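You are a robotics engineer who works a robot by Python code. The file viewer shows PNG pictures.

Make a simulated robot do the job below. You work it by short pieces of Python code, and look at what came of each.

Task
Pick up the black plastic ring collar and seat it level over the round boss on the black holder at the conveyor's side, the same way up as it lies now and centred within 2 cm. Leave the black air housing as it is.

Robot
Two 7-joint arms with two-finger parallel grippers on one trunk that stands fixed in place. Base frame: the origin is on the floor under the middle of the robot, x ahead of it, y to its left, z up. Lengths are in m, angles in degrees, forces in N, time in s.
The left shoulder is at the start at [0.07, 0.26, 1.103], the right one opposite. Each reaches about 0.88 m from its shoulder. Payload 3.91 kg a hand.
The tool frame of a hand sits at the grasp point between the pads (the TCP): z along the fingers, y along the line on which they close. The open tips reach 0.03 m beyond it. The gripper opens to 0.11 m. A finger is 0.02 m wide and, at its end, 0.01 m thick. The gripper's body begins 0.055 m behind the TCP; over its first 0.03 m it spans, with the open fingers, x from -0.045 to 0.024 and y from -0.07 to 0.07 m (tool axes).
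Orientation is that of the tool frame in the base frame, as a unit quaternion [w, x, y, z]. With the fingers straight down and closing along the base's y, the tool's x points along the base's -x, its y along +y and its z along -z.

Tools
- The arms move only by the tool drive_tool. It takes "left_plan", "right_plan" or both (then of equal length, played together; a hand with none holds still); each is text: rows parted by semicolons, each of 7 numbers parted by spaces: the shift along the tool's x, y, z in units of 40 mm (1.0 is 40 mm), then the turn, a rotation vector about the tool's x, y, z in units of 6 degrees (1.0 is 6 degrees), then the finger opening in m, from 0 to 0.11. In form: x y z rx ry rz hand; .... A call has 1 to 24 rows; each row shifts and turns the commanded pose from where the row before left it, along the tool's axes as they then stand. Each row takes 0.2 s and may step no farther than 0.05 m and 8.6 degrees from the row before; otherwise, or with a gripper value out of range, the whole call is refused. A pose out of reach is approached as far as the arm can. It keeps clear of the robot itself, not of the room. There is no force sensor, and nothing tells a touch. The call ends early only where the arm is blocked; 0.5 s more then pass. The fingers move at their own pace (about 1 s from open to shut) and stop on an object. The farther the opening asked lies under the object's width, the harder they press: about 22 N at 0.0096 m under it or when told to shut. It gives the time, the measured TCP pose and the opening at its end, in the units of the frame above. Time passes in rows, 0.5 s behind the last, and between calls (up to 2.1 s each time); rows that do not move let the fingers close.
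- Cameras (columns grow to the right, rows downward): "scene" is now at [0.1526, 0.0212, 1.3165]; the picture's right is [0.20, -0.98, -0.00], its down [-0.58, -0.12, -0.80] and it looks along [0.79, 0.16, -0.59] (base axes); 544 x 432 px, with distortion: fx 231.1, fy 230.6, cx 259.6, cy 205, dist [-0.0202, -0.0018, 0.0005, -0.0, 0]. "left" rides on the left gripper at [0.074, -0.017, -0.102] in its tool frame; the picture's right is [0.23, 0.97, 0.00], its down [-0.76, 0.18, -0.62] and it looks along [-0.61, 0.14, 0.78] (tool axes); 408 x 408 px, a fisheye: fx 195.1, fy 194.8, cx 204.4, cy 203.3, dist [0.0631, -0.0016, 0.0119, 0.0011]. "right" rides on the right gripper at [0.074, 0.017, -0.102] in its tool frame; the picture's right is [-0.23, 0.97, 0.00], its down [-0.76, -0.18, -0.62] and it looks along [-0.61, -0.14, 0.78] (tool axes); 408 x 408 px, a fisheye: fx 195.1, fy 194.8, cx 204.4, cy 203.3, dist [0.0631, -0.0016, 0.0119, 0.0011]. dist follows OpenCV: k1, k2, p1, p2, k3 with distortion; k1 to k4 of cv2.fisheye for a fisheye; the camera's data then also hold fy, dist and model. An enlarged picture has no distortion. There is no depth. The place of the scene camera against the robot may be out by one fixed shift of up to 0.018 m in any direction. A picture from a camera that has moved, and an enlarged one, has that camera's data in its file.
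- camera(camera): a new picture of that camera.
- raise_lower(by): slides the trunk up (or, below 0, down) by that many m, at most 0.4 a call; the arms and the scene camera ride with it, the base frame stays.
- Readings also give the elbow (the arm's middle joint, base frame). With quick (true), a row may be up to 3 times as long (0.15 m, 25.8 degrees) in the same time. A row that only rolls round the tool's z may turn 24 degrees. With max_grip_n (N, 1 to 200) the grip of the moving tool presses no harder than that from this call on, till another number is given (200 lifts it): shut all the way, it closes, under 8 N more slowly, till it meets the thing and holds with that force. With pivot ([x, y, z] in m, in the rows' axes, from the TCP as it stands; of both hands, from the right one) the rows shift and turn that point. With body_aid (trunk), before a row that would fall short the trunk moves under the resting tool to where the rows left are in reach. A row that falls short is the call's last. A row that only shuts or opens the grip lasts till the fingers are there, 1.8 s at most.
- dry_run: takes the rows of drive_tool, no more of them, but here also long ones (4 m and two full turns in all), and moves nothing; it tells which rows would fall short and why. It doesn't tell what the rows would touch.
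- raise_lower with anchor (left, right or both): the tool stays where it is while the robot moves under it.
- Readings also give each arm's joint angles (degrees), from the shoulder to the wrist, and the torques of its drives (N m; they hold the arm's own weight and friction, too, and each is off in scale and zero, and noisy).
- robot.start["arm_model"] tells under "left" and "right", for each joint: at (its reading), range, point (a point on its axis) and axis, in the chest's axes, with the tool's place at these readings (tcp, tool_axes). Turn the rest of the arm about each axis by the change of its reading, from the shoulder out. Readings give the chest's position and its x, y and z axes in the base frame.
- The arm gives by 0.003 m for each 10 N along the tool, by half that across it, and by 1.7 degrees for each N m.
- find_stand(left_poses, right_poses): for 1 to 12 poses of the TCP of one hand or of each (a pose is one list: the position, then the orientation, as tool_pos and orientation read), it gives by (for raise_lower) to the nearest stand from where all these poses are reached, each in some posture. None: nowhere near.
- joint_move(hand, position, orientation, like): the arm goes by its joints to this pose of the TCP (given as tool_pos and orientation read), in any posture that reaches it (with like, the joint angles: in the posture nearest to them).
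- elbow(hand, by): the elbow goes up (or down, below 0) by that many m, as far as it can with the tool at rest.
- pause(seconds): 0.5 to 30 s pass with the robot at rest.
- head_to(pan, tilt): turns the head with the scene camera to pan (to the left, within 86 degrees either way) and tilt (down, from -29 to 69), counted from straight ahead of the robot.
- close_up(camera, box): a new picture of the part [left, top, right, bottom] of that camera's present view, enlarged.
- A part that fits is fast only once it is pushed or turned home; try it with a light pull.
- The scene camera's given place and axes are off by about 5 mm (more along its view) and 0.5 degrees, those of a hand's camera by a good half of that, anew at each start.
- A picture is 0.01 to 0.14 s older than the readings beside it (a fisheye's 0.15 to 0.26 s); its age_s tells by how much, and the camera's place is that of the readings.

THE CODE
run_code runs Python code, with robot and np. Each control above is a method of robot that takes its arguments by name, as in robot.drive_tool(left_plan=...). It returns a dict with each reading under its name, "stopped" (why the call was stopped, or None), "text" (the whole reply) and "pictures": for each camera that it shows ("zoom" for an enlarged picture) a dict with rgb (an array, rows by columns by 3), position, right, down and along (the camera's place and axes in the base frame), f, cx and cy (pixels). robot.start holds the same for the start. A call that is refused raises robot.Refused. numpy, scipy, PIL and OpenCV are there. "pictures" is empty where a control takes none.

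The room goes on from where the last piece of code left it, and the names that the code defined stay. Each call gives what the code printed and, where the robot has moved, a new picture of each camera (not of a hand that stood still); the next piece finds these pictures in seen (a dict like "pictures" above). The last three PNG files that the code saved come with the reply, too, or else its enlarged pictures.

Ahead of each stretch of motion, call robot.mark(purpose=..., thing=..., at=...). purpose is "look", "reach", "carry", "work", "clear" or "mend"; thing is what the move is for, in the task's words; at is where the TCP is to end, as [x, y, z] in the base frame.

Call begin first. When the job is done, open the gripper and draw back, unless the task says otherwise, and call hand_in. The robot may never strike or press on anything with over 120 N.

Request:
begin()

```text
The code runs in /workdir/runs/start0.
time: 0.0
left_tool_pos: [0.6143, 0.1512, 1.1365]
left_orientation: [0.0, 0.0, 1.0, 0.0]
left_width: 0.1099
left_joint angles: [132.0, -6.9, -145.7, 47.6, -83.6, 69.3, 125.6]
left_joint torques: [17.27, 0.98, 0.31, -5.61, 0.04, -0.03, 0.25]
left_elbow: [0.3621, 0.1983, 1.3331]
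right_tool_pos: [0.5055, -0.3208, 1.198]
right_orientation: [0.0, 0.0, 1.0, 0.001]
right_width: 0.11
right_joint angles: [153.0, 19.8, -143.5, 81.3, -83.6, 58.9, 125.7]
right_joint torques: [14.92, -2.61, 2.63, -3.61, 0.0, 0.07, 0.04]
right_elbow: [0.2564, -0.3695, 1.4143]
trunk travel left (down, up): [-0.613, 0.327]
chest position: [0.0001, 0.0002, 1.1046]
chest axes: [[1.0, 0.0, -0.0002], [0.0, 1.0, 0.0001], [0.0002, -0.0001, 1.0]]
head pan, tilt: [11.7, 36.5]
at 0 s; pictures: scene, right, left
```

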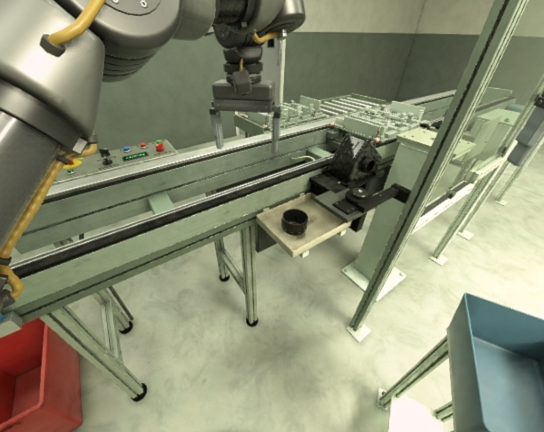

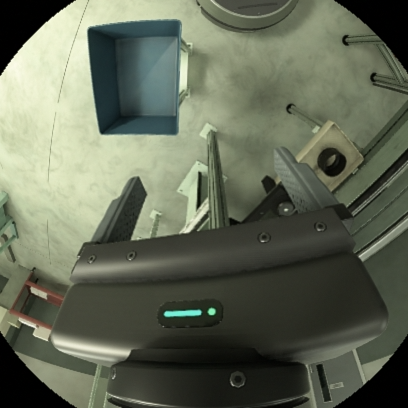

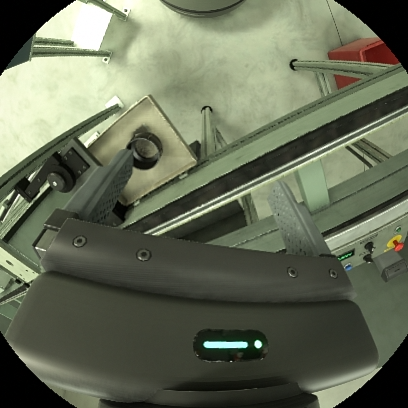

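```python
import numpy as np
from PIL import Image
print(robot.start.keys())
for k,v in robot.start['pictures'].items():
    print(k,{a:(b if a!='rgb' else b.shape) for a,b in v.items()})
z1=robot.close_up(camera='scene',box=[240,120,420,270])
z2=robot.close_up(camera='left',box=[10,85,210,245])
z3=robot.close_up(camera='right',box=[220,110,380,250])
for z in (z1,z2,z3):
    print({a:(b if a!='rgb' else b.shape) for a,b in z['pictures']['zoom'].items()})
print(z1['text'])
```

```text
dict_keys(['stopped', 'text', 'time', 'left_tool_pos', 'left_orientation', 'left_width', 'left_joint angles', 'left_joint torques', 'left_elbow', 'right_tool_pos', 'right_orientation', 'right_width', 'right_joint angles', 'right_joint torques', 'right_elbow', 'trunk travel left (down, up)', 'chest position', 'chest axes', 'head pan, tilt', 'pictures', 'arm_model'])
scene {'position': array([0.1526, 0.0212, 1.3165]), 'right': array([ 2.036e-01, -9.791e-01, -1.000e-04]), 'down': array([-0.5819, -0.1209, -0.8043]), 'along': array([ 0.7874,  0.1638, -0.5943]), 'f': 231.1, 'cx': 259.6, 'cy': 205.0, 'fy': 230.6, 'dist': array([-0.0202, -0.0018,  0.0005, -0.    ,  0.    ]), 'model': 'radial', 'age_s': 0.041, 'rgb': (432, 544, 3)}
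right {'position': array([ 0.4311, -0.3044,  1.3021]), 'right': array([ 2.287e-01,  9.735e-01, -5.000e-04]), 'down': array([ 0.7609, -0.1784,  0.624 ]), 'along': array([ 0.6073, -0.1431, -0.7814]), 'f': 195.1, 'cx': 204.4, 'cy': 203.3, 'fy': 194.8, 'dist': array([ 0.0631, -0.0016,  0.0119,  0.0011]), 'model': 'fisheye', 'age_s': 0.184, 'rgb': (408, 408, 3)}
left {'position': array([0.5413, 0.1336, 1.2385]), 'right': array([-2.282e-01,  9.737e-01, -9.000e-04]), 'down': array([0.7616, 0.179 , 0.6228]), 'along': array([ 0.6066,  0.1414, -0.7823]), 'f': 195.1, 'cx': 204.4, 'cy': 203.3, 'fy': 194.8, 'dist': array([ 0.0631, -0.0016,  0.0119,  0.0011]), 'model': 'fisheye', 'age_s': 0.242, 'rgb': (408, 408, 3)}
{'position': array([0.1526, 0.0212, 1.3165]), 'right': array([ 2.036e-01, -9.791e-01, -1.000e-04]), 'down': array([-0.5819, -0.1209, -0.8043]), 'along': array([ 0.7874,  0.1638, -0.5943]), 'f': 660.5, 'cx': 67.6, 'cy': 246.9, 'age_s': 0.041, 'rgb': (435, 544, 3)}
{'position': array([0.5413, 0.1336, 1.2385]), 'right': array([-2.282e-01,  9.737e-01, -9.000e-04]), 'down': array([0.7616, 0.179 , 0.6228]), 'along': array([ 0.6066,  0.1414, -0.7823]), 'f': 255.9, 'cx': 399.7, 'cy': 287.6, 'age_s': 0.242, 'rgb': (408, 408, 3)}
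{'position': array([ 0.4311, -0.3044,  1.3021]), 'right': array([ 2.287e-01,  9.735e-01, -5.000e-04]), 'down': array([ 0.7609, -0.1784,  0.624 ]), 'along': array([ 0.6073, -0.1431, -0.7814]), 'f': 348.7, 'cx': -28.3, 'cy': 265.2, 'age_s': 0.184, 'rgb': (408, 408, 3)}
2.86 times; it has an f, cx and cy of its own
at 0 s; pictures: 002_zoom.png, 003_zoom.png, 004_zoom.png
```

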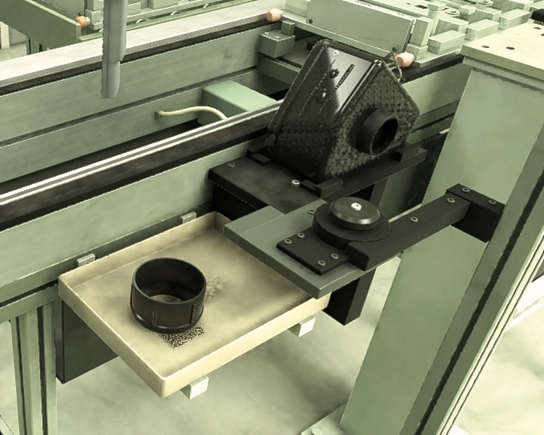

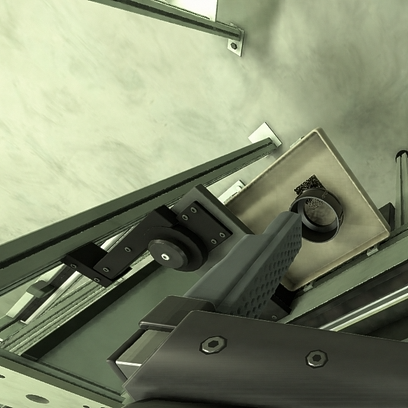

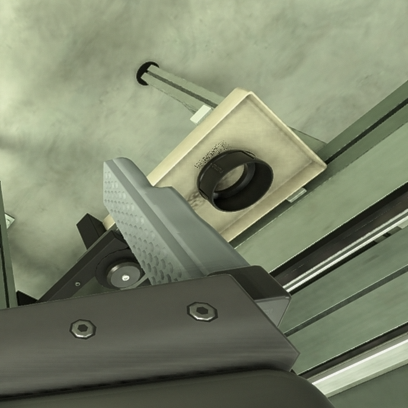

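```python
def zoom(cam,box,name=None):
    z=robot.close_up(camera=cam,box=box)['pictures']['zoom']
    return z
zs_ring=zoom('scene',[270,195,320,245])
zs_boss=zoom('scene',[325,170,385,220])
zl_ring=zoom('left',[115,120,175,180])
```

```text
at 0 s; pictures: 005_zoom.png, 006_zoom.png, 007_zoom.png
```

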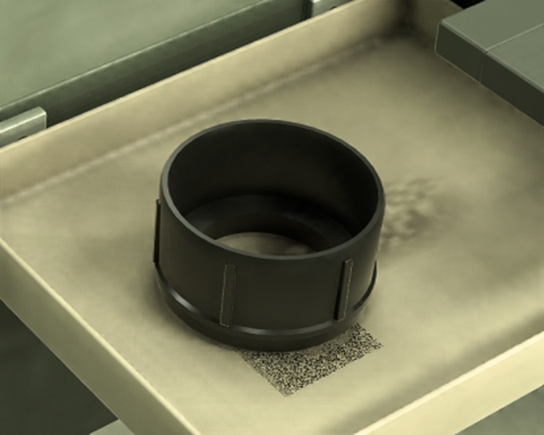

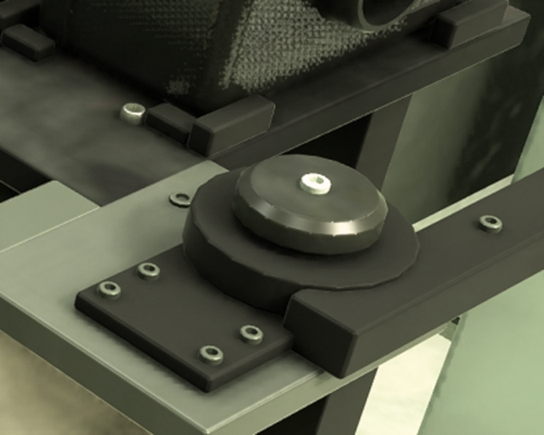

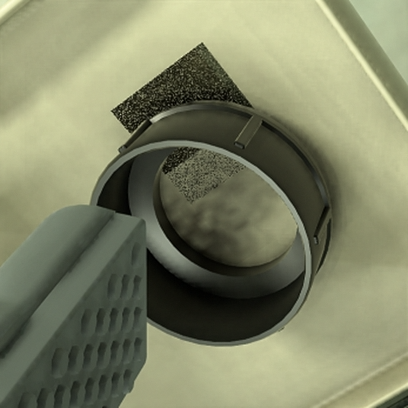

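```python
zl_boss=zoom('left',[30,145,100,215])
zr_ring=zoom('right',[300,130,365,195])
zr_boss=zoom('right',[255,180,315,240])
for z in (zs_ring,zs_boss,zl_ring,zl_boss,zr_ring,zr_boss):
    print(z['f'],z['cx'],z['cy'],z['rgb'].shape,z['along'])
```

```text
2005.4 -35.9 86.9 (435, 544, 3) [ 0.7874  0.1638 -0.5943]
1994.5 -555.2 305.3 (435, 544, 3) [ 0.7874  0.1638 -0.5943]
1130.4 579.7 542.8 (408, 408, 3) [ 0.6066  0.1414 -0.7823]
683.9 805.1 312.3 (408, 408, 3) [ 0.6066  0.1414 -0.7823]
763.7 -400.6 405.9 (408, 408, 3) [ 0.6073 -0.1431 -0.7814]
1122.6 -297.0 160.4 (408, 408, 3) [ 0.6073 -0.1431 -0.7814]
at 0 s; pictures: 008_zoom.png, 009_zoom.png, 010_zoom.png
```

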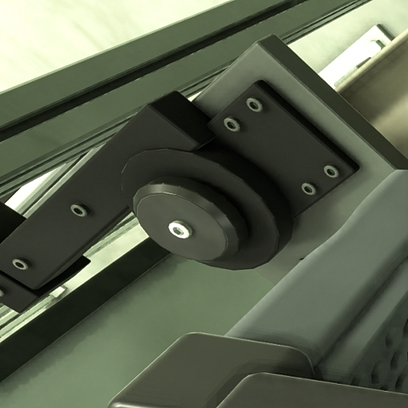

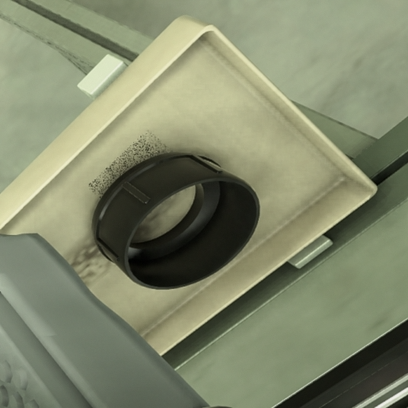

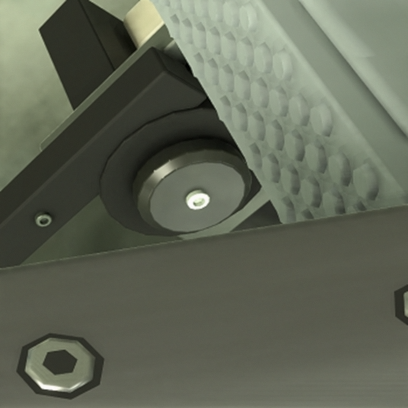

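```python
def ray(p,u,v):
    d=p['along']+p['right']*(u-p['cx'])/p['f']+p['down']*(v-p['cy'])/p['f']
    return np.array(p['position']),d/np.linalg.norm(d)
def tri(obs):
    A=np.zeros((3,3));b=np.zeros(3);rs=[ray(*o) for o in obs]
    for o,d in rs:
        M=np.eye(3)-np.outer(d,d);A+=M;b+=M@o
    x=np.linalg.solve(A,b)
    return x.round(4),[np.round((np.eye(3)-np.outer(d,d))@(x-o),4) for o,d in rs]
def proj(p,X):
    X=np.atleast_2d(X)-p['position']
    z=X@p['along']
    return np.stack([p['cx']+p['f']*(X@p['right'])/z,p['cy']+p['f']*(X@p['down'])/z],1)
def onz(p,u,v,z):
    o,d=ray(p,u,v);return o+d*(z-o[2])/d[2]
print('boss screw',tri([(zs_boss,315,181),(zl_boss,179,230),(zr_boss,198,199)]))
print('boss screw lr',tri([(zl_boss,179,230),(zr_boss,198,199)]))
print('arm screw',tri([(zs_boss,490,222),(zl_boss,78,210),(zr_boss,43,219)]))
print('arm screw lr',tri([(zl_boss,78,210),(zr_boss,43,219)]))
print('ring top',tri([(zs_ring,272,189),(zl_ring,201,243),(zr_ring,192,233)]))
print('ring top lr',tri([(zl_ring,201,243),(zr_ring,192,233)]))
print('patch corner',tri([(zs_ring,383,345),(zl_ring,110,110),(zr_ring,88,184)]))
print('patch corner',tri([(zs_ring,287,396),(zl_ring,202,42),(zr_ring,150,130)]))
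print('patch corner lr',tri([(zl_ring,110,110),(zr_ring,88,184)]))
print('patch corner lr',tri([(zl_ring,202,42),(zr_ring,150,130)]))
for a,b in [((110,289),(332,171)),((149,270),(308,189)),((211,353),(254,105)),((251,334),(232,124))]:
    print(tri([(zs_boss,*a),(zl_boss,*b)]))
```

```text
boss screw (array([ 0.8122, -0.1609,  0.9164]), [array([-0.0022,  0.0035, -0.0054]), array([-0.0022, -0.0033,  0.0011]), array([ 0.0045, -0.0001,  0.0043])])
boss screw lr (array([ 0.8141, -0.1595,  0.9105]), [array([-0.0025,  0.0002, -0.0023]), array([ 0.0025, -0.0002,  0.0023])])
arm screw (array([ 0.8246, -0.2276,  0.8996]), [array([-0.0019,  0.0038, -0.0054]), array([-0.0026, -0.0032,  0.0012]), array([ 0.0045, -0.0005,  0.0042])])
arm screw lr (array([ 0.8265, -0.2265,  0.8937]), [array([-0.0026,  0.0002, -0.0024]), array([ 0.0026, -0.0002,  0.0024])])
ring top (array([0.7474, 0.03  , 0.8324]), [array([-0.0025,  0.0033, -0.0031]), array([-0.0005, -0.0038,  0.0007]), array([0.003 , 0.0006, 0.0024])])
ring top lr (array([0.7492, 0.0328, 0.8257]), [array([-0.0014,  0.0002, -0.0008]), array([ 0.0014, -0.0002,  0.0008])])
patch corner (array([ 0.722 , -0.0178,  0.7852]), [array([-0.0023,  0.0037, -0.0028]), array([-0.0016, -0.0038,  0.0006]), array([0.0039, 0.0001, 0.0022])])
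patch corner (array([0.6893, 0.0163, 0.7848]), [array([-0.0019,  0.0043, -0.002 ]), array([-0.0004, -0.0042,  0.0009]), array([ 0.0023, -0.0001,  0.0011])])
patch corner lr (array([ 0.7234, -0.0152,  0.7785]), [array([-0.0022,  0.0004, -0.001 ]), array([ 0.0022, -0.0004,  0.001 ])])
patch corner lr (array([0.6905, 0.0194, 0.7788]), [array([-0.0008,  0.0002, -0.0003]), array([ 0.0008, -0.0002,  0.0003])])
(array([ 0.7823, -0.0943,  0.8822]), [array([-0.0014,  0.0032, -0.003 ]), array([ 0.0014, -0.0032,  0.003 ])])
(array([ 0.7975, -0.1095,  0.8825]), [array([-0.0013,  0.0029, -0.0028]), array([ 0.0013, -0.0029,  0.0028])])
(array([ 0.7494, -0.127 ,  0.8828]), [array([-0.0013,  0.0029, -0.0028]), array([ 0.0013, -0.0029,  0.0028])])
(array([ 0.7645, -0.1423,  0.8821]), [array([-0.0013,  0.0029, -0.003 ]), array([ 0.0013, -0.0029,  0.003 ])])
at 0 s; pictures: none, as the robot has not moved
```

```python
import cv2, json
print(json.dumps(robot.start['arm_model'],default=lambda x:x.tolist())[:3000])
def up(p,name,s=2,gamma=0.6):
    im=(255*(p['rgb']/255.)**gamma).astype(np.uint8)
    Image.fromarray(im).resize((im.shape[1]*s,im.shape[0]*s),Image.LANCZOS).save(name)
up(zs_ring,'a.png');up(zl_ring,'b.png');up(zr_ring,'c.png')
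```

```text
{"left": {"at": [132.04, -6.91, -145.7, 47.64, -83.65, 69.27, 125.59], "range": [[-66.0, 170.0], [-23.0, 147.0], [-147.0, 147.0], [2.0, 144.0], [-84.0, 84.0], [-115.0, 115.0], [-172.0, 172.0]], "point": [[0.0698, 0.1879, 0.0001], [0.0698, 0.2603, 0.0001], [0.1535, 0.2466, 0.0755], [0.3643, 0.1974, 0.2312], [0.5722, 0.0916, 0.2512], [0.6145, 0.1505, 0.2238], [0.6145, 0.1505, 0.1688]], "axis": [[0.0, -1.0, 0.0001], [-0.6698, 0.0001, 0.7426], [-0.7372, 0.1203, -0.6649], [0.4512, 0.8201, -0.3519], [-0.2059, -0.288, -0.9352], [-0.8131, 0.5821, -0.0003], [-0.0002, 0.0002, 1.0]], "slides": [false, false, false, false, false, false, false], "tcp": [0.6145, 0.1505, 0.0338], "tool_axes": [[-1.0, 0.0001, -0.0002], [0.0001, 1.0, -0.0002], [0.0002, -0.0002, -1.0]]}, "right": {"at": [152.98, 19.78, -143.49, 81.32, -83.65, 58.95, 125.7], "range": [[-66.0, 170.0], [-23.0, 147.0], [-147.0, 147.0], [2.0, 144.0], [-84.0, 84.0], [-115.0, 115.0], [-172.0, 172.0]], "point": [[0.0698, -0.1877, 0.0001], [0.0698, -0.26, 0.0001], [0.1183, -0.2984, 0.0953], [0.2566, -0.3707, 0.3116], [0.4661, -0.2671, 0.3249], [0.5048, -0.3211, 0.2849], [0.5048, -0.3211, 0.2299]], "axis": [[0.0, -1.0, 0.0001], [0.8909, 0.0, -0.4542], [0.4274, -0.3383, 0.8384], [-0.4066, 0.7564, 0.5125], [0.3006, -0.4189, 0.8568], [0.8125, 0.583, 0.0], [0.0001, -0.0002, -1.0]], "slides": [false, false, false, false, false, false, false], "tcp": [0.5049, -0.3211, 0.0949], "tool_axes": [[-1.0, 0.0006, -0.0001], [0.0006, 1.0, -0.0002], [0.0001, -0.0002, -1.0]]}}
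at 0 s; pictures: a.png, b.png, c.png
```

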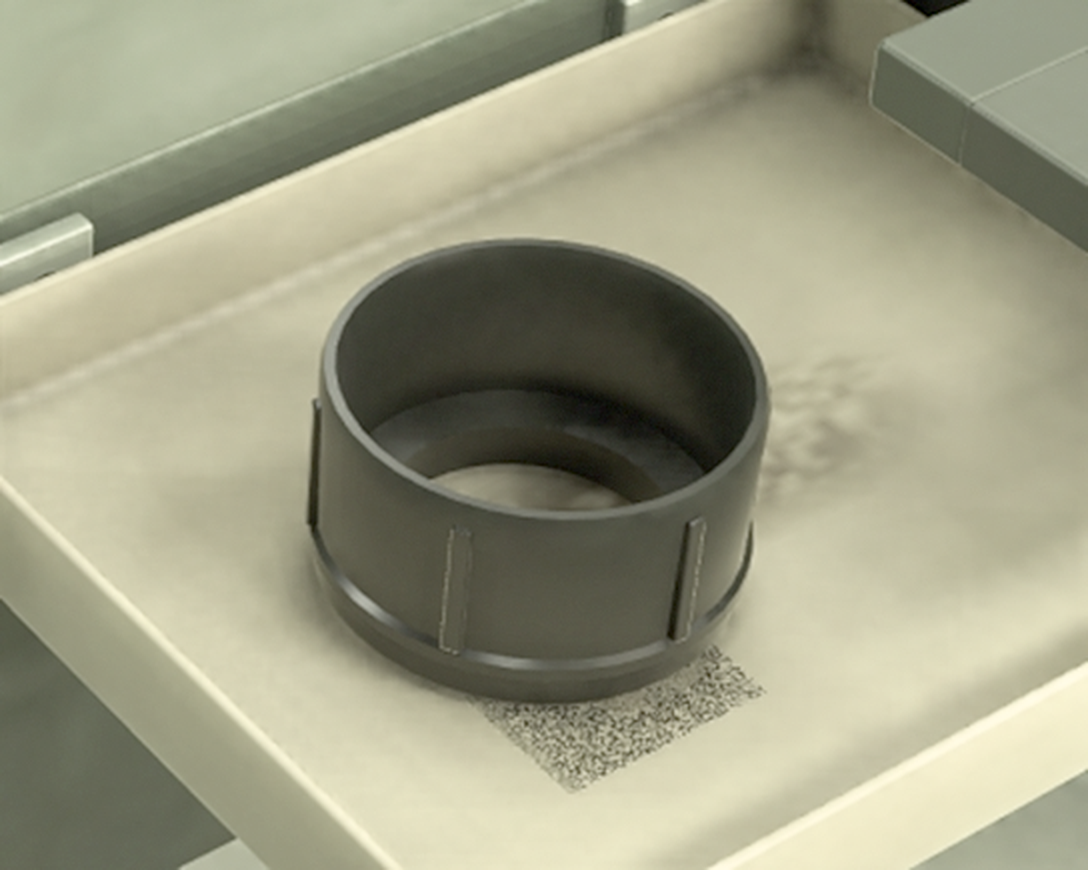

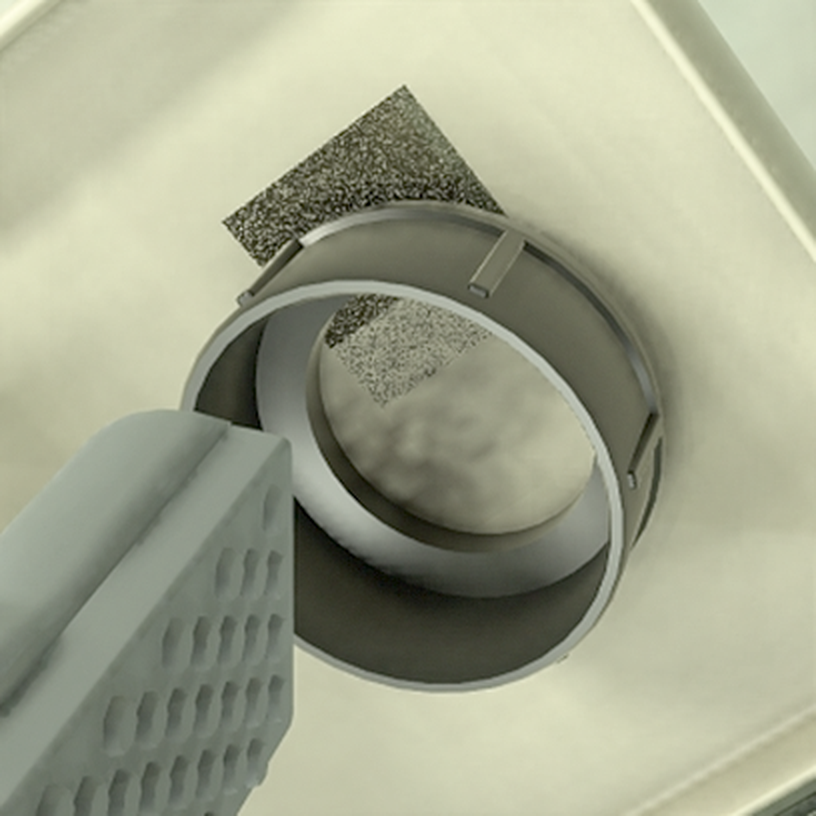

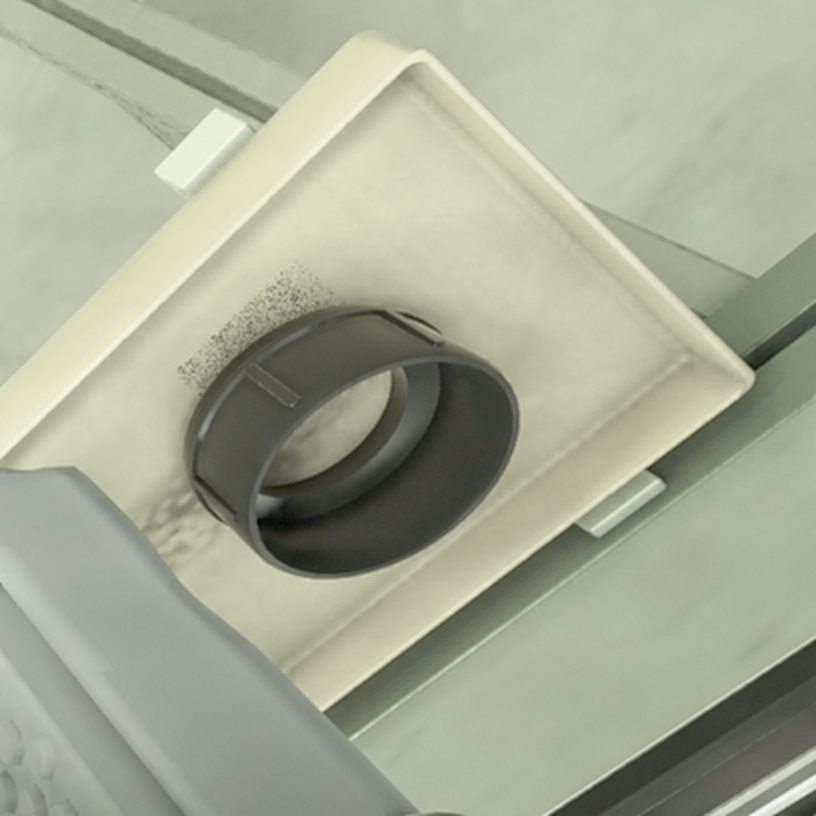

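```python
def fitc(p,pts,z,s=2):
    P=np.array([onz(p,(u+.5)/s-.5,(v+.5)/s-.5,z) for u,v in pts])[:,:2]
    A=np.c_[2*P,np.ones(len(P))];b=(P**2).sum(1)
    c=np.linalg.lstsq(A,b,rcond=None)[0];r=np.sqrt(c[2]+c[0]**2+c[1]**2)
    return c[:2].round(4),round(2*r,4),np.round(np.linalg.norm(P-c[:2],axis=1)-r,4)
Ltop=[(181,408),(230,318),(360,280),(480,312),(580,398),(624,520),(590,630),(450,692),(300,645)]
Rtop=[(248,520),(300,425),(440,356),(500,375),(520,425),(470,510),(330,578),(270,562)]
Stop=[(320,370),(370,285),(520,239),(680,280),(770,395),(700,490),(560,519),(400,478)]
for z in (0.822,0.826,0.83):
    print(z,fitc(zl_ring,Ltop,z),fitc(zr_ring,Rtop,z),fitc(zs_ring,Stop,z),sep='\n  ')
print('bore',fitc(zl_ring,[(322,340),(320,400),(360,470),(430,520),(500,534),(560,515),(592,475)],0.779))
c=fitc(zl_ring,Ltop,0.826)[0]
for u,v in [(243,299),(479,291),(632,481),(564,656)]:
    X=onz(zl_ring,u/2,v/2,0.821);print(X,np.degrees(np.arctan2(*(X[:2]-c)[::-1])),np.linalg.norm(X[:2]-c))
zs_wide=zoom('scene',[330,0,544,340])
zs_h=zoom('scene',[300,110,420,230])
up(zs_wide,'a.png',2,0.8);up(zs_h,'b.png');up(zl_boss,'c.png')
```

```text
0.822
  (array([0.7551, 0.0317]), np.float64(0.0851), array([-0.    ,  0.0005, -0.0003, -0.0002,  0.    ,  0.    ,  0.0002,
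        0.    , -0.0003]))
  (array([0.752 , 0.0346]), np.float64(0.082), array([ 0.0009, -0.0013,  0.0003,  0.0002,  0.0007, -0.001 , -0.0001,
        0.0003]))
  (array([0.7681, 0.0272]), np.float64(0.0859), array([ 0.0004, -0.0009,  0.0003, -0.    ,  0.0005, -0.0005, -0.0004,
        0.0006]))
0.826
  (array([0.753 , 0.0327]), np.float64(0.0843), array([-0.    ,  0.0005, -0.0003, -0.0002,  0.    ,  0.    ,  0.0002,
        0.    , -0.0003]))
  (array([0.7494, 0.0318]), np.float64(0.0813), array([ 0.0009, -0.0013,  0.0003,  0.0002,  0.0007, -0.001 , -0.0001,
        0.0003]))
  (array([0.7631, 0.0271]), np.float64(0.0852), array([ 0.0004, -0.0009,  0.0003, -0.    ,  0.0005, -0.0005, -0.0004,
        0.0006]))
0.83
  (array([0.751 , 0.0337]), np.float64(0.0835), array([-0.    ,  0.0005, -0.0003, -0.0002,  0.    ,  0.    ,  0.0002,
        0.    , -0.0003]))
  (array([0.7467, 0.029 ]), np.float64(0.0807), array([ 0.0009, -0.0013,  0.0003,  0.0002,  0.0007, -0.001 , -0.0001,
        0.0003]))
  (array([0.7581, 0.0271]), np.float64(0.0845), array([ 0.0004, -0.0009,  0.0003, -0.    ,  0.0005, -0.0005, -0.0004,
        0.0006]))
bore (array([0.7524, 0.0329]), np.float64(0.0594), array([-0.0001,  0.0004, -0.0003, -0.0003,  0.0003,  0.0004, -0.0004]))
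[0.72279276 0.00167152 0.821     ] -134.23164026534153 0.043304086862818995
[0.71131579 0.04410673 0.821     ] 164.69588506176734 0.043216742570803636
[0.74205769 0.074796   0.821     ] 104.57083730579578 0.04349491255991096
[0.78333009 0.06449075 0.821     ] 46.3469631253916 0.043938210643475764
at 0 s; pictures: a.png, b.png, c.png
```

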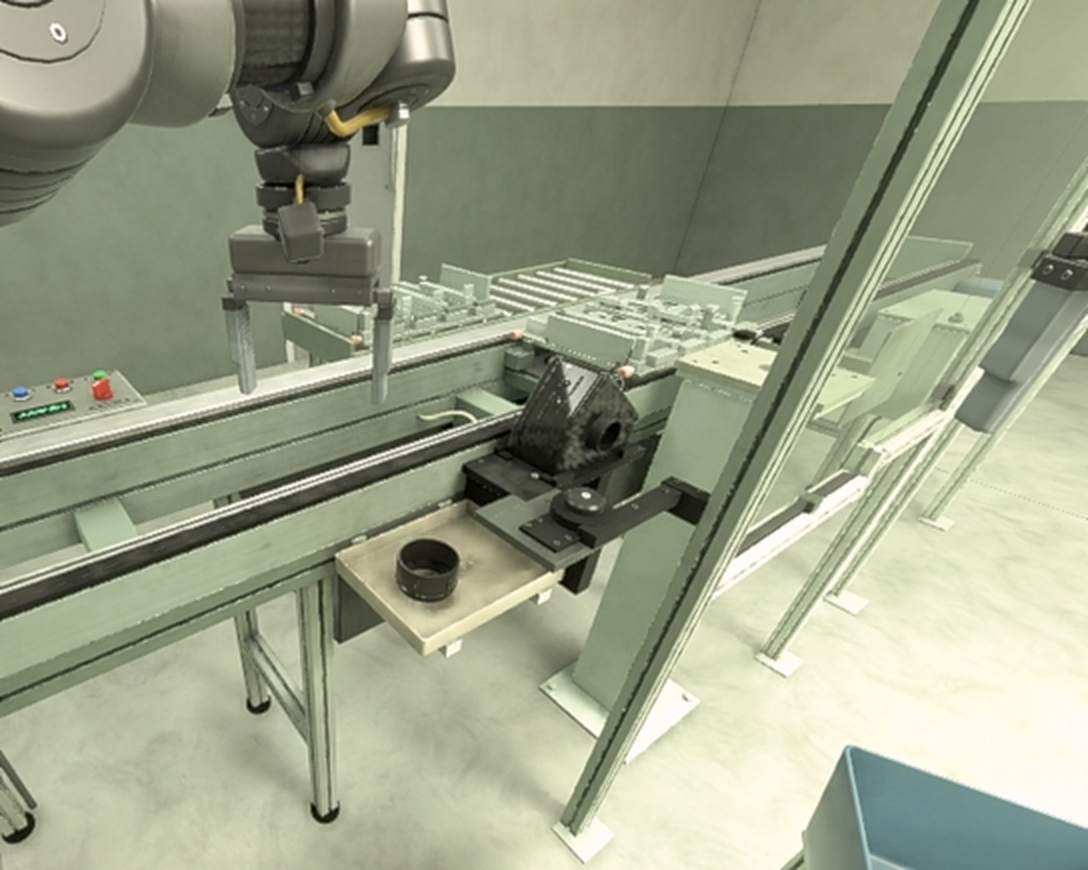

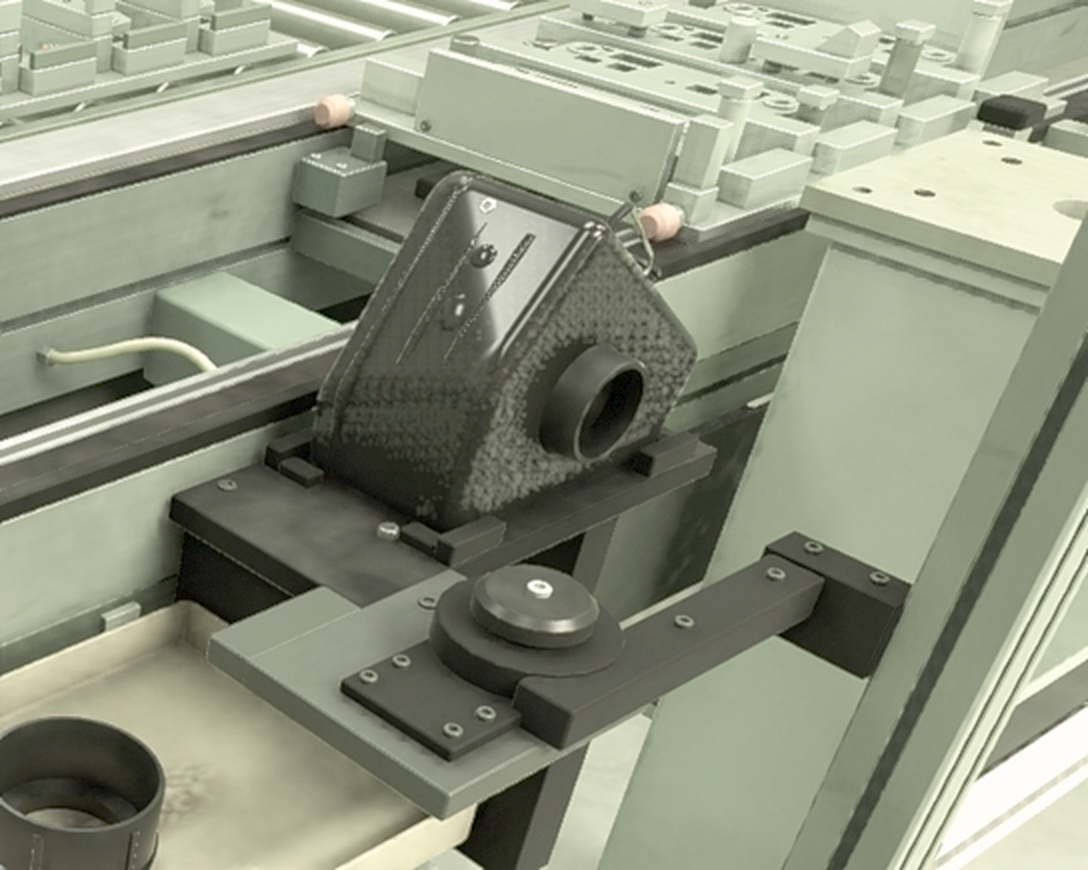

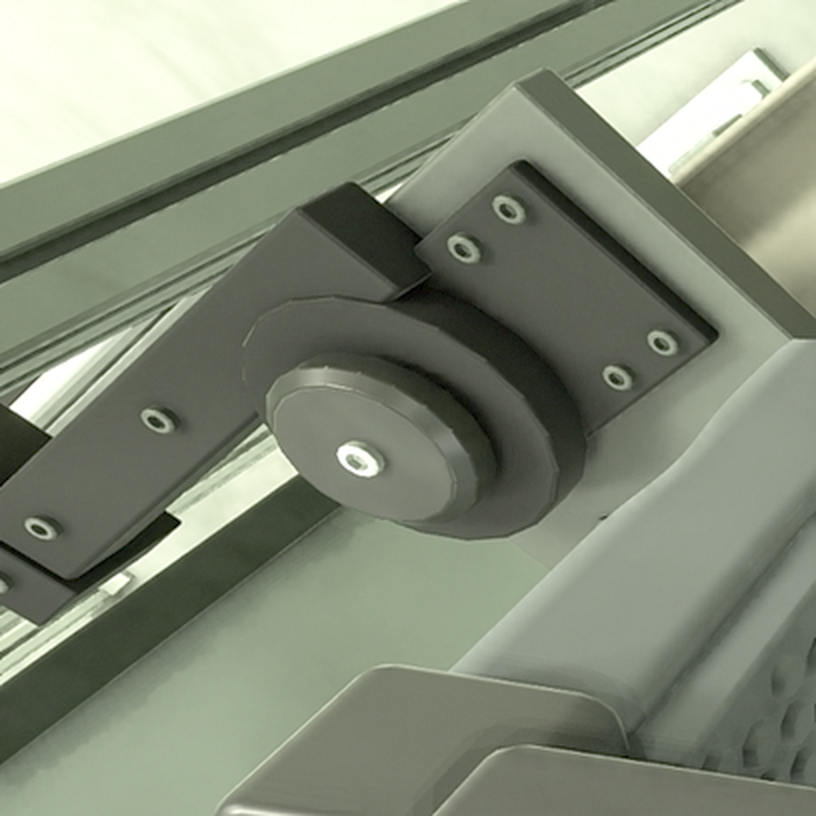

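```python
from scipy.spatial.transform import Rotation as Rot, Slerp
from scipy.optimize import least_squares
print('post foot',onz(zs_wide,582/2,834/2,0.01))
for z in (0.905,0.908):
  print('boss top',z,fitc(zl_boss,[(272,420),(305,388),(370,398),(430,445),(450,490),(410,521),(340,503),(290,465)],z))
print('boss max',fitc(zl_boss,[(266,405),(280,377),(320,366),(380,378),(440,420),(472,470),(468,503)],0.903))
print('disc top',fitc(zl_boss,[(243,360),(262,315),(330,295),(420,322),(500,385),(550,460),(548,508),(500,537),(450,537)],0.891))
print('plate corner',tri([(zs_boss,209,430),(zl_boss,517/2,82/2)]))
print('plate corners',onz(zs_h,211/2,637/2,0.877),onz(zs_h,445/2,795/2,0.877),onz(zs_h,323/2,587/2,0.877))
print('housing base',onz(zs_h,445/2,530/2,0.877),onz(zs_h,315/2,460/2,0.877),onz(zs_h,660/2,450/2,0.877))
print('tray corners',onz(zs_wide,336/2,555/2,0.805),onz(zs_wide,425/2,642/2,0.805),onz(zs_wide,470/2,502/2,0.805))
AM=robot.start['arm_model']
chest=np.array(robot.start['chest position'])
def fk(q,side='right',chest=chest):
    m=AM[side];R=np.eye(3);t=np.zeros(3);pts=[]
    for i in range(7):
        p=np.array(m['point'][i]);a=np.array(m['axis'][i]);a=a/np.linalg.norm(a)
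        pts.append(R@p+t+chest)
        Ri=Rot.from_rotvec(a*np.radians(q[i]-m['at'][i])).as_matrix()
        t=R@(p-Ri@p)+t;R=R@Ri
    return R@np.array(m['tcp'])+t+chest,R@np.array(m['tool_axes']).T,np.array(pts)
def ori(az,tilt,camtop):
    R0=np.diag([-1.,1,-1])
    R=Rot.from_euler('z',az,degrees=True).as_matrix()@Rot.from_euler('y',-tilt,degrees=True).as_matrix()@R0
    if camtop:R=R@np.diag([-1.,-1,1])
    return R
def quat(R):
    x,y,z,w=Rot.from_matrix(R).as_quat();return [w,x,y,z]
def Rq(q): return Rot.from_quat([q[1],q[2],q[3],q[0]]).as_matrix()
rng=np.array(AM['right']['range'])
def ik(p,R,q0,w=2e-4):
    def f(q):
        P,RR,_=fk(q)
        return np.r_[(P-p)*10,Rot.from_matrix(RR@R.T).as_rotvec()*2,w*(q-q0)]
    s=least_squares(f,np.clip(q0,rng[:,0]+.1,rng[:,1]-.1),bounds=(rng[:,0],rng[:,1]))
    return s.x,np.linalg.norm(s.fun[:6])
q0=np.array(robot.start['right_joint angles'])
ring=np.array([0.751,0.032,0.82]);boss=np.array([0.814,-0.16,0.935])
np.set_printoptions(precision=3,suppress=True,linewidth=150)
for top in (0,1):
  for tilt in (25,30,35,45):
    for name,p,az in (('ring',ring,15),('ring',ring,45),('boss',boss,15),('boss',boss,45)):
        qq=q0.copy()
        if top: qq[6]-=180
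        q,e=ik(p,ori(az,tilt,top),qq)
        print(top,tilt,name,az,q.round(0),round(e,3),fk(q)[2][3],fk(q)[2][4])
```

```text
post foot [ 0.8534755  -0.38727567  0.01      ]
boss top 0.905 (array([ 0.8214, -0.1655]), np.float64(0.0443), array([-0.0003, -0.0001,  0.0006, -0.0005,  0.    ,  0.0001, -0.    ,
        0.0002]))
boss top 0.908 (array([ 0.8189, -0.1628]), np.float64(0.0439), array([-0.0003, -0.0001,  0.0006, -0.0004,  0.    ,  0.0001, -0.    ,
        0.0002]))
boss max (array([ 0.8189, -0.1633]), np.float64(0.0513), array([ 0.0001, -0.0001, -0.0002,  0.0005, -0.0003, -0.0001,  0.0001]))
disc top (array([ 0.8193, -0.1636]), np.float64(0.0798), array([-0.0008, -0.    ,  0.0012,  0.0006, -0.0017, -0.0003,  0.0008,
        0.0004, -0.0001]))
plate corner (array([ 0.7179, -0.1247,  0.8722]), [array([-0.0016,  0.0038, -0.0034]), array([ 0.0016, -0.0038,  0.0034])])
plate corners [ 0.81305684 -0.02918139  0.877     ] [ 0.71597836 -0.12557515  0.877     ] [ 0.86802805 -0.0821501   0.877     ]
housing base [ 0.93642654 -0.14576298  0.877     ] [ 0.99977013 -0.08261021  0.877     ] [ 1.05081477 -0.27143603  0.877     ]
tray corners [0.76659473 0.15966772 0.805     ] [0.6248388  0.01779974 0.805     ] [ 0.94818336 -0.02853268  0.805     ]
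0 25 ring 15 [  92.  -22. -147.   24.  -39.   31.  149.] 0.001 [ 0.415 -0.103  1.089] [0.611 0.016 1.038]
0 25 ring 45 [  92.  -16. -145.   27.  -27.   38.  123.] 0.0 [ 0.429 -0.136  1.092] [ 0.631 -0.032  1.036]
0 25 boss 15 [ 101.   -5. -147.   24.  -39.   44.  134.] 0.001 [ 0.443 -0.213  1.153] [ 0.671 -0.158  1.142]
0 25 boss 45 [  98.   -2. -147.   16.  -29.   58.  108.] 0.058 [ 0.447 -0.228  1.131] [ 0.68  -0.199  1.133]
0 30 ring 15 [  94.  -17. -137.   37.  -40.   16.  148.] 0.0 [ 0.426 -0.129  1.11 ] [0.605 0.005 1.04 ]
0 30 ring 45 [  94.  -11. -135.   37.  -28.   26.  119.] 0.0 [ 0.438 -0.167  1.106] [ 0.628 -0.049  1.036]
0 30 boss 15 [ 105.    1. -137.   38.  -39.   28.  133.] 0.0 [ 0.442 -0.249  1.179] [ 0.661 -0.173  1.146]
0 30 boss 45 [ 101.    2. -143.   27.  -25.   50.  111.] 0.0 [ 0.447 -0.256  1.151] [ 0.677 -0.218  1.132]
0 35 ring 15 [  96.  -14. -134.   46.  -37.    5.  149.] 0.0 [ 0.433 -0.149  1.12 ] [ 0.597 -0.006  1.035]
0 35 ring 45 [  94.   -6. -131.   45.  -25.   18.  119.] 0.0 [ 0.444 -0.195  1.111] [ 0.623 -0.067  1.029]
0 35 boss 15 [ 106.    6. -133.   48.  -36.   18.  134.] 0.0 [ 0.44  -0.277  1.189] [ 0.65  -0.186  1.142]
0 35 boss 45 [ 102.    7. -134.   36.  -27.   41.  106.] 0.0 [ 0.444 -0.287  1.161] [ 0.671 -0.235  1.131]
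0 45 ring 15 [  96.  -10. -134.   57.  -31.  -11.  152.] 0.0 [ 0.439 -0.174  1.125] [ 0.58  -0.021  1.018]
0 45 ring 45 [  93.    0. -128.   56.  -16.    6.  117.] 0.0 [ 0.449 -0.235  1.105] [ 0.611 -0.099  1.006]
0 45 boss 15 [ 107.   12. -131.   61.  -29.    2.  136.] 0.0 [ 0.435 -0.317  1.193] [ 0.63  -0.208  1.123]
0 45 boss 45 [ 101.   16. -126.   48.  -20.   28.  105.] 0.0 [ 0.437 -0.34   1.159] [ 0.655 -0.269  1.111]
1 25 ring 15 [  92.  -22. -147.   24.  -39.   31.  -31.] 0.001 [ 0.415 -0.102  1.088] [0.611 0.016 1.038]
1 25 ring 45 [  92.  -16. -145.   27.  -27.   39.  -56.] 0.0 [ 0.429 -0.136  1.092] [ 0.631 -0.031  1.036]
1 25 boss 15 [ 101.   -5. -147.   24.  -39.   44.  -46.] 0.001 [ 0.444 -0.212  1.153] [ 0.671 -0.158  1.142]
1 25 boss 45 [  98.   -2. -147.   16.  -29.   58.  -72.] 0.058 [ 0.447 -0.228  1.131] [ 0.68  -0.199  1.133]
1 30 ring 15 [  94.  -17. -137.   37.  -40.   16.  -32.] 0.0 [ 0.426 -0.129  1.11 ] [0.605 0.005 1.04 ]
1 30 ring 45 [  94.  -11. -135.   37.  -28.   26.  -61.] 0.0 [ 0.438 -0.167  1.106] [ 0.628 -0.049  1.036]
1 30 boss 15 [ 105.    1. -137.   38.  -39.   28.  -47.] 0.0 [ 0.442 -0.248  1.178] [ 0.661 -0.173  1.146]
1 30 boss 45 [ 101.    2. -143.   27.  -25.   50.  -69.] 0.0 [ 0.447 -0.256  1.151] [ 0.677 -0.218  1.132]
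1 35 ring 15 [  96.  -14. -134.   46.  -37.    5.  -31.] 0.0 [ 0.433 -0.149  1.12 ] [ 0.597 -0.005  1.036]
1 35 ring 45 [  94.   -6. -131.   45.  -25.   18.  -61.] 0.0 [ 0.444 -0.194  1.111] [ 0.623 -0.067  1.03 ]
1 35 boss 15 [ 106.    6. -133.   48.  -36.   18.  -46.] 0.0 [ 0.44  -0.277  1.188] [ 0.65  -0.186  1.142]
1 35 boss 45 [ 102.    7. -134.   36.  -27.   41.  -74.] 0.0 [ 0.444 -0.287  1.161] [ 0.671 -0.235  1.131]
1 45 ring 15 [  96.  -10. -134.   57.  -31.  -11.  -28.] 0.0 [ 0.439 -0.174  1.125] [ 0.58  -0.021  1.018]
1 45 ring 45 [  93.   -0. -128.   56.  -16.    6.  -63.] 0.0 [ 0.449 -0.235  1.105] [ 0.611 -0.099  1.007]
1 45 boss 15 [ 107.   12. -131.   61.  -29.    2.  -44.] 0.0 [ 0.435 -0.316  1.193] [ 0.63  -0.208  1.123]
1 45 boss 45 [ 101.   16. -126.   48.  -20.   28.  -75.] 0.0 [ 0.437 -0.339  1.159] [ 0.655 -0.269  1.111]
at 0 s; pictures: none, as the robot has not moved
```

```python
state=dict(robot.start)
def cur(): return np.array(state['right_tool_pos']),Rq(state['right_orientation'])
def rows_from(poses,p0,R0):
    out=[]
    for p,R,w in poses:
        d=R0.T@(p-p0)/0.04; r=np.degrees(Rot.from_matrix(R0.T@R).as_rotvec())/6
        assert np.linalg.norm(d)<=1.24 and np.linalg.norm(r)<=1.42,(d,r)
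        out.append(' '.join('%.4f'%x for x in [*d,*r,w]));p0,R0=p,R
    return '; '.join(out)
def bez(P,t):
    P=[np.array(x,float) for x in P]
    while len(P)>1:P=[a+(b-a)*t for a,b in zip(P[:-1],P[1:])]
    return P[0]
def path(P,R0,R1,n,w,ease=0.6,rend=1.0):
    sl=Slerp([0,1],Rot.from_matrix([R0,R1]));out=[]
    for i in range(1,n+1):
        t=i/n;s=(1-ease)*t+ease*(3*t*t-2*t**3)
        tr=min(1,t/rend);sr=(1-ease)*tr+ease*(3*tr*tr-2*tr**3)
        out.append((bez(P,s),sl(sr).as_matrix(),w))
    return out
AZ,TILT=40,35
Rg=ori(AZ,TILT,0);hd=np.array([np.cos(np.radians(AZ)),np.sin(np.radians(AZ)),0])
grasp=np.array([0.751,0.032,0.821])-0.007*hd
pre=grasp-0.04*hd+np.array([0,0,0.085])
p0,R0=cur()
ps=path([p0,[0.60,-0.20,1.15],pre-0.04*hd+[0,0,0.10],pre],R0,Rg,16,0.11,rend=0.9)
q=q0.copy()
for p,R,w in ps:
    q,e=ik(p,R,q);pts=fk(q)[2];print(p,q.round(0),round(e,3),pts[4],pts[5])
plan=rows_from(ps+path([pre,grasp],Rg,Rg,5,0.11),p0,R0)
print(robot.dry_run(right_plan=plan)['text'])
```

```text
[ 0.514 -0.309  1.193] [ 152.   20. -141.   82.  -82.   57.  128.] 0.0 [ 0.468 -0.261  1.425] [ 0.51  -0.311  1.383]
[ 0.527 -0.292  1.185] [ 150.   21. -138.   82.  -79.   55.  131.] 0.0 [ 0.471 -0.252  1.419] [ 0.517 -0.297  1.375]
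[ 0.542 -0.271  1.175] [ 148.   21. -134.   83.  -76.   52.  134.] 0.0 [ 0.475 -0.241  1.409] [ 0.525 -0.278  1.364]
[ 0.559 -0.246  1.16 ] [ 145.   20. -131.   84.  -72.   48.  137.] 0.0 [ 0.481 -0.228  1.396] [ 0.535 -0.257  1.348]
[ 0.577 -0.217  1.142] [ 142.   20. -128.   85.  -67.   43.  140.] 0.0 [ 0.489 -0.213  1.379] [ 0.545 -0.233  1.329]
[ 0.597 -0.187  1.121] [ 138.   18. -126.   85.  -63.   38.  142.] 0.0 [ 0.499 -0.196  1.357] [ 0.556 -0.208  1.306]
[ 0.616 -0.155  1.097] [ 134.   17. -124.   84.  -59.   33.  142.] 0.0 [ 0.511 -0.178  1.332] [ 0.567 -0.183  1.279]
[ 0.634 -0.124  1.071] [ 130.   15. -123.   84.  -54.   28.  142.] 0.0 [ 0.523 -0.16   1.305] [ 0.578 -0.158  1.25 ]
[ 0.651 -0.095  1.045] [ 126.   12. -123.   82.  -50.   24.  141.] 0.0 [ 0.536 -0.143  1.276] [ 0.588 -0.136  1.219]
[ 0.667 -0.068  1.018] [ 123.   10. -123.   80.  -46.   19.  139.] 0.0 [ 0.547 -0.129  1.246] [ 0.598 -0.116  1.188]
[ 0.68  -0.046  0.992] [ 119.    8. -123.   78.  -42.   16.  137.] 0.0 [ 0.558 -0.117  1.217] [ 0.606 -0.101  1.158]
[ 0.691 -0.029  0.968] [ 116.    7. -124.   76.  -39.   13.  134.] 0.0 [ 0.567 -0.109  1.189] [ 0.613 -0.089  1.13 ]
[ 0.7   -0.015  0.947] [ 113.    5. -125.   74.  -36.   11.  132.] 0.0 [ 0.574 -0.103  1.165] [ 0.619 -0.081  1.106]
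[ 0.707 -0.007  0.929] [ 110.    5. -125.   73.  -33.    9.  129.] 0.0 [ 0.58  -0.1    1.144] [ 0.624 -0.076  1.086]
[ 0.712 -0.001  0.916] [ 109.    4. -126.   71.  -32.    9.  128.] 0.0 [ 0.584 -0.096  1.13 ] [ 0.628 -0.071  1.071]
[0.715 0.002 0.906] [ 107.    3. -126.   69.  -31.    9.  128.] 0.0 [ 0.587 -0.093  1.12 ] [ 0.631 -0.068  1.062]
every row is in reach
at 0 s; pictures: scene
```

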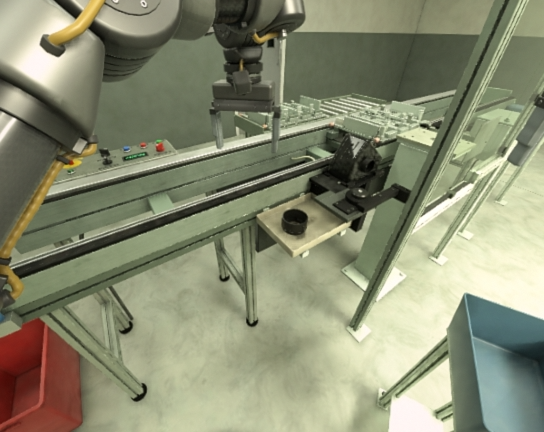

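```python
robot.mark(purpose='reach',thing='black plastic ring collar',at=pre.tolist())
r=robot.drive_tool(right_plan=rows_from(ps,p0,R0));state.update(r);print(r['text'])
cmd=(pre.copy(),Rg.copy())
print(cur()[0]-pre,np.degrees(Rot.from_matrix(cur()[1]@Rg.T).as_rotvec()))
```

```text
time: 3.8
left_tool_pos: [0.6146, 0.1511, 1.1364]
left_orientation: [0.0, 0.0, 1.0, 0.0]
left_width: 0.1099
left_joint angles: [132.1, -7.1, -146.2, 47.5, -83.5, 69.7, 125.6]
left_joint torques: [17.35, 1.3, 0.34, -5.58, 0.0, 0.05, 0.25]
left_elbow: [0.3639, 0.196, 1.3352]
right_tool_pos: [0.7135, 0.0012, 0.9043]
right_orientation: [0.282, -0.325, 0.897, 0.103]
right_width: 0.11
right_joint angles: [107.0, 3.5, -124.6, 69.6, -32.8, 8.0, 127.2]
right_joint torques: [23.62, 2.38, 4.37, -2.2, 0.97, -0.27, 0.1]
right_elbow: [0.4376, -0.2574, 1.1971]
right joints allow a turn about the tool's z of: [150.0, -310.0]
trunk travel left (down, up): [-0.613, 0.327]
chest position: [-0.0003, -0.0017, 1.1022]
chest axes: [[1.0, 0.0, -0.0002], [0.0, 1.0, 0.0001], [0.0002, -0.0001, 1.0]]
head pan, tilt: [11.7, 36.5]
[-0.001 -0.001 -0.002] [ 0.023  0.104 -0.14 ]
at 4 s; pictures: scene, right
```

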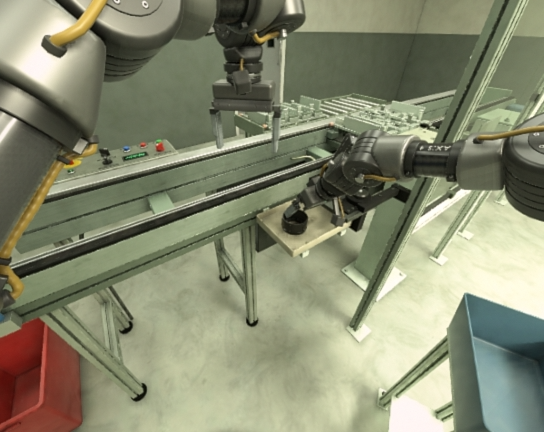

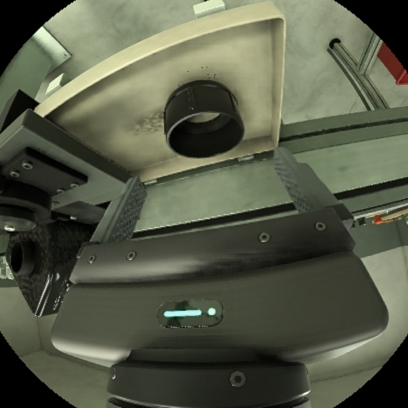

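```python
r1_full=seen['right']
r1_ring=zoom('right',[150,65,260,175])
r1_boss=zoom('right',[0,150,100,250])
l1=zoom('left',[20,90,200,240])
up(r1_ring,'a.png');up(r1_boss,'b.png');up(l1,'c.png')
print(r1_ring['position'],r1_ring['f'])
```

```text
[ 0.61  -0.063  0.947] 583.8
at 4 s; pictures: a.png, b.png, c.png
```

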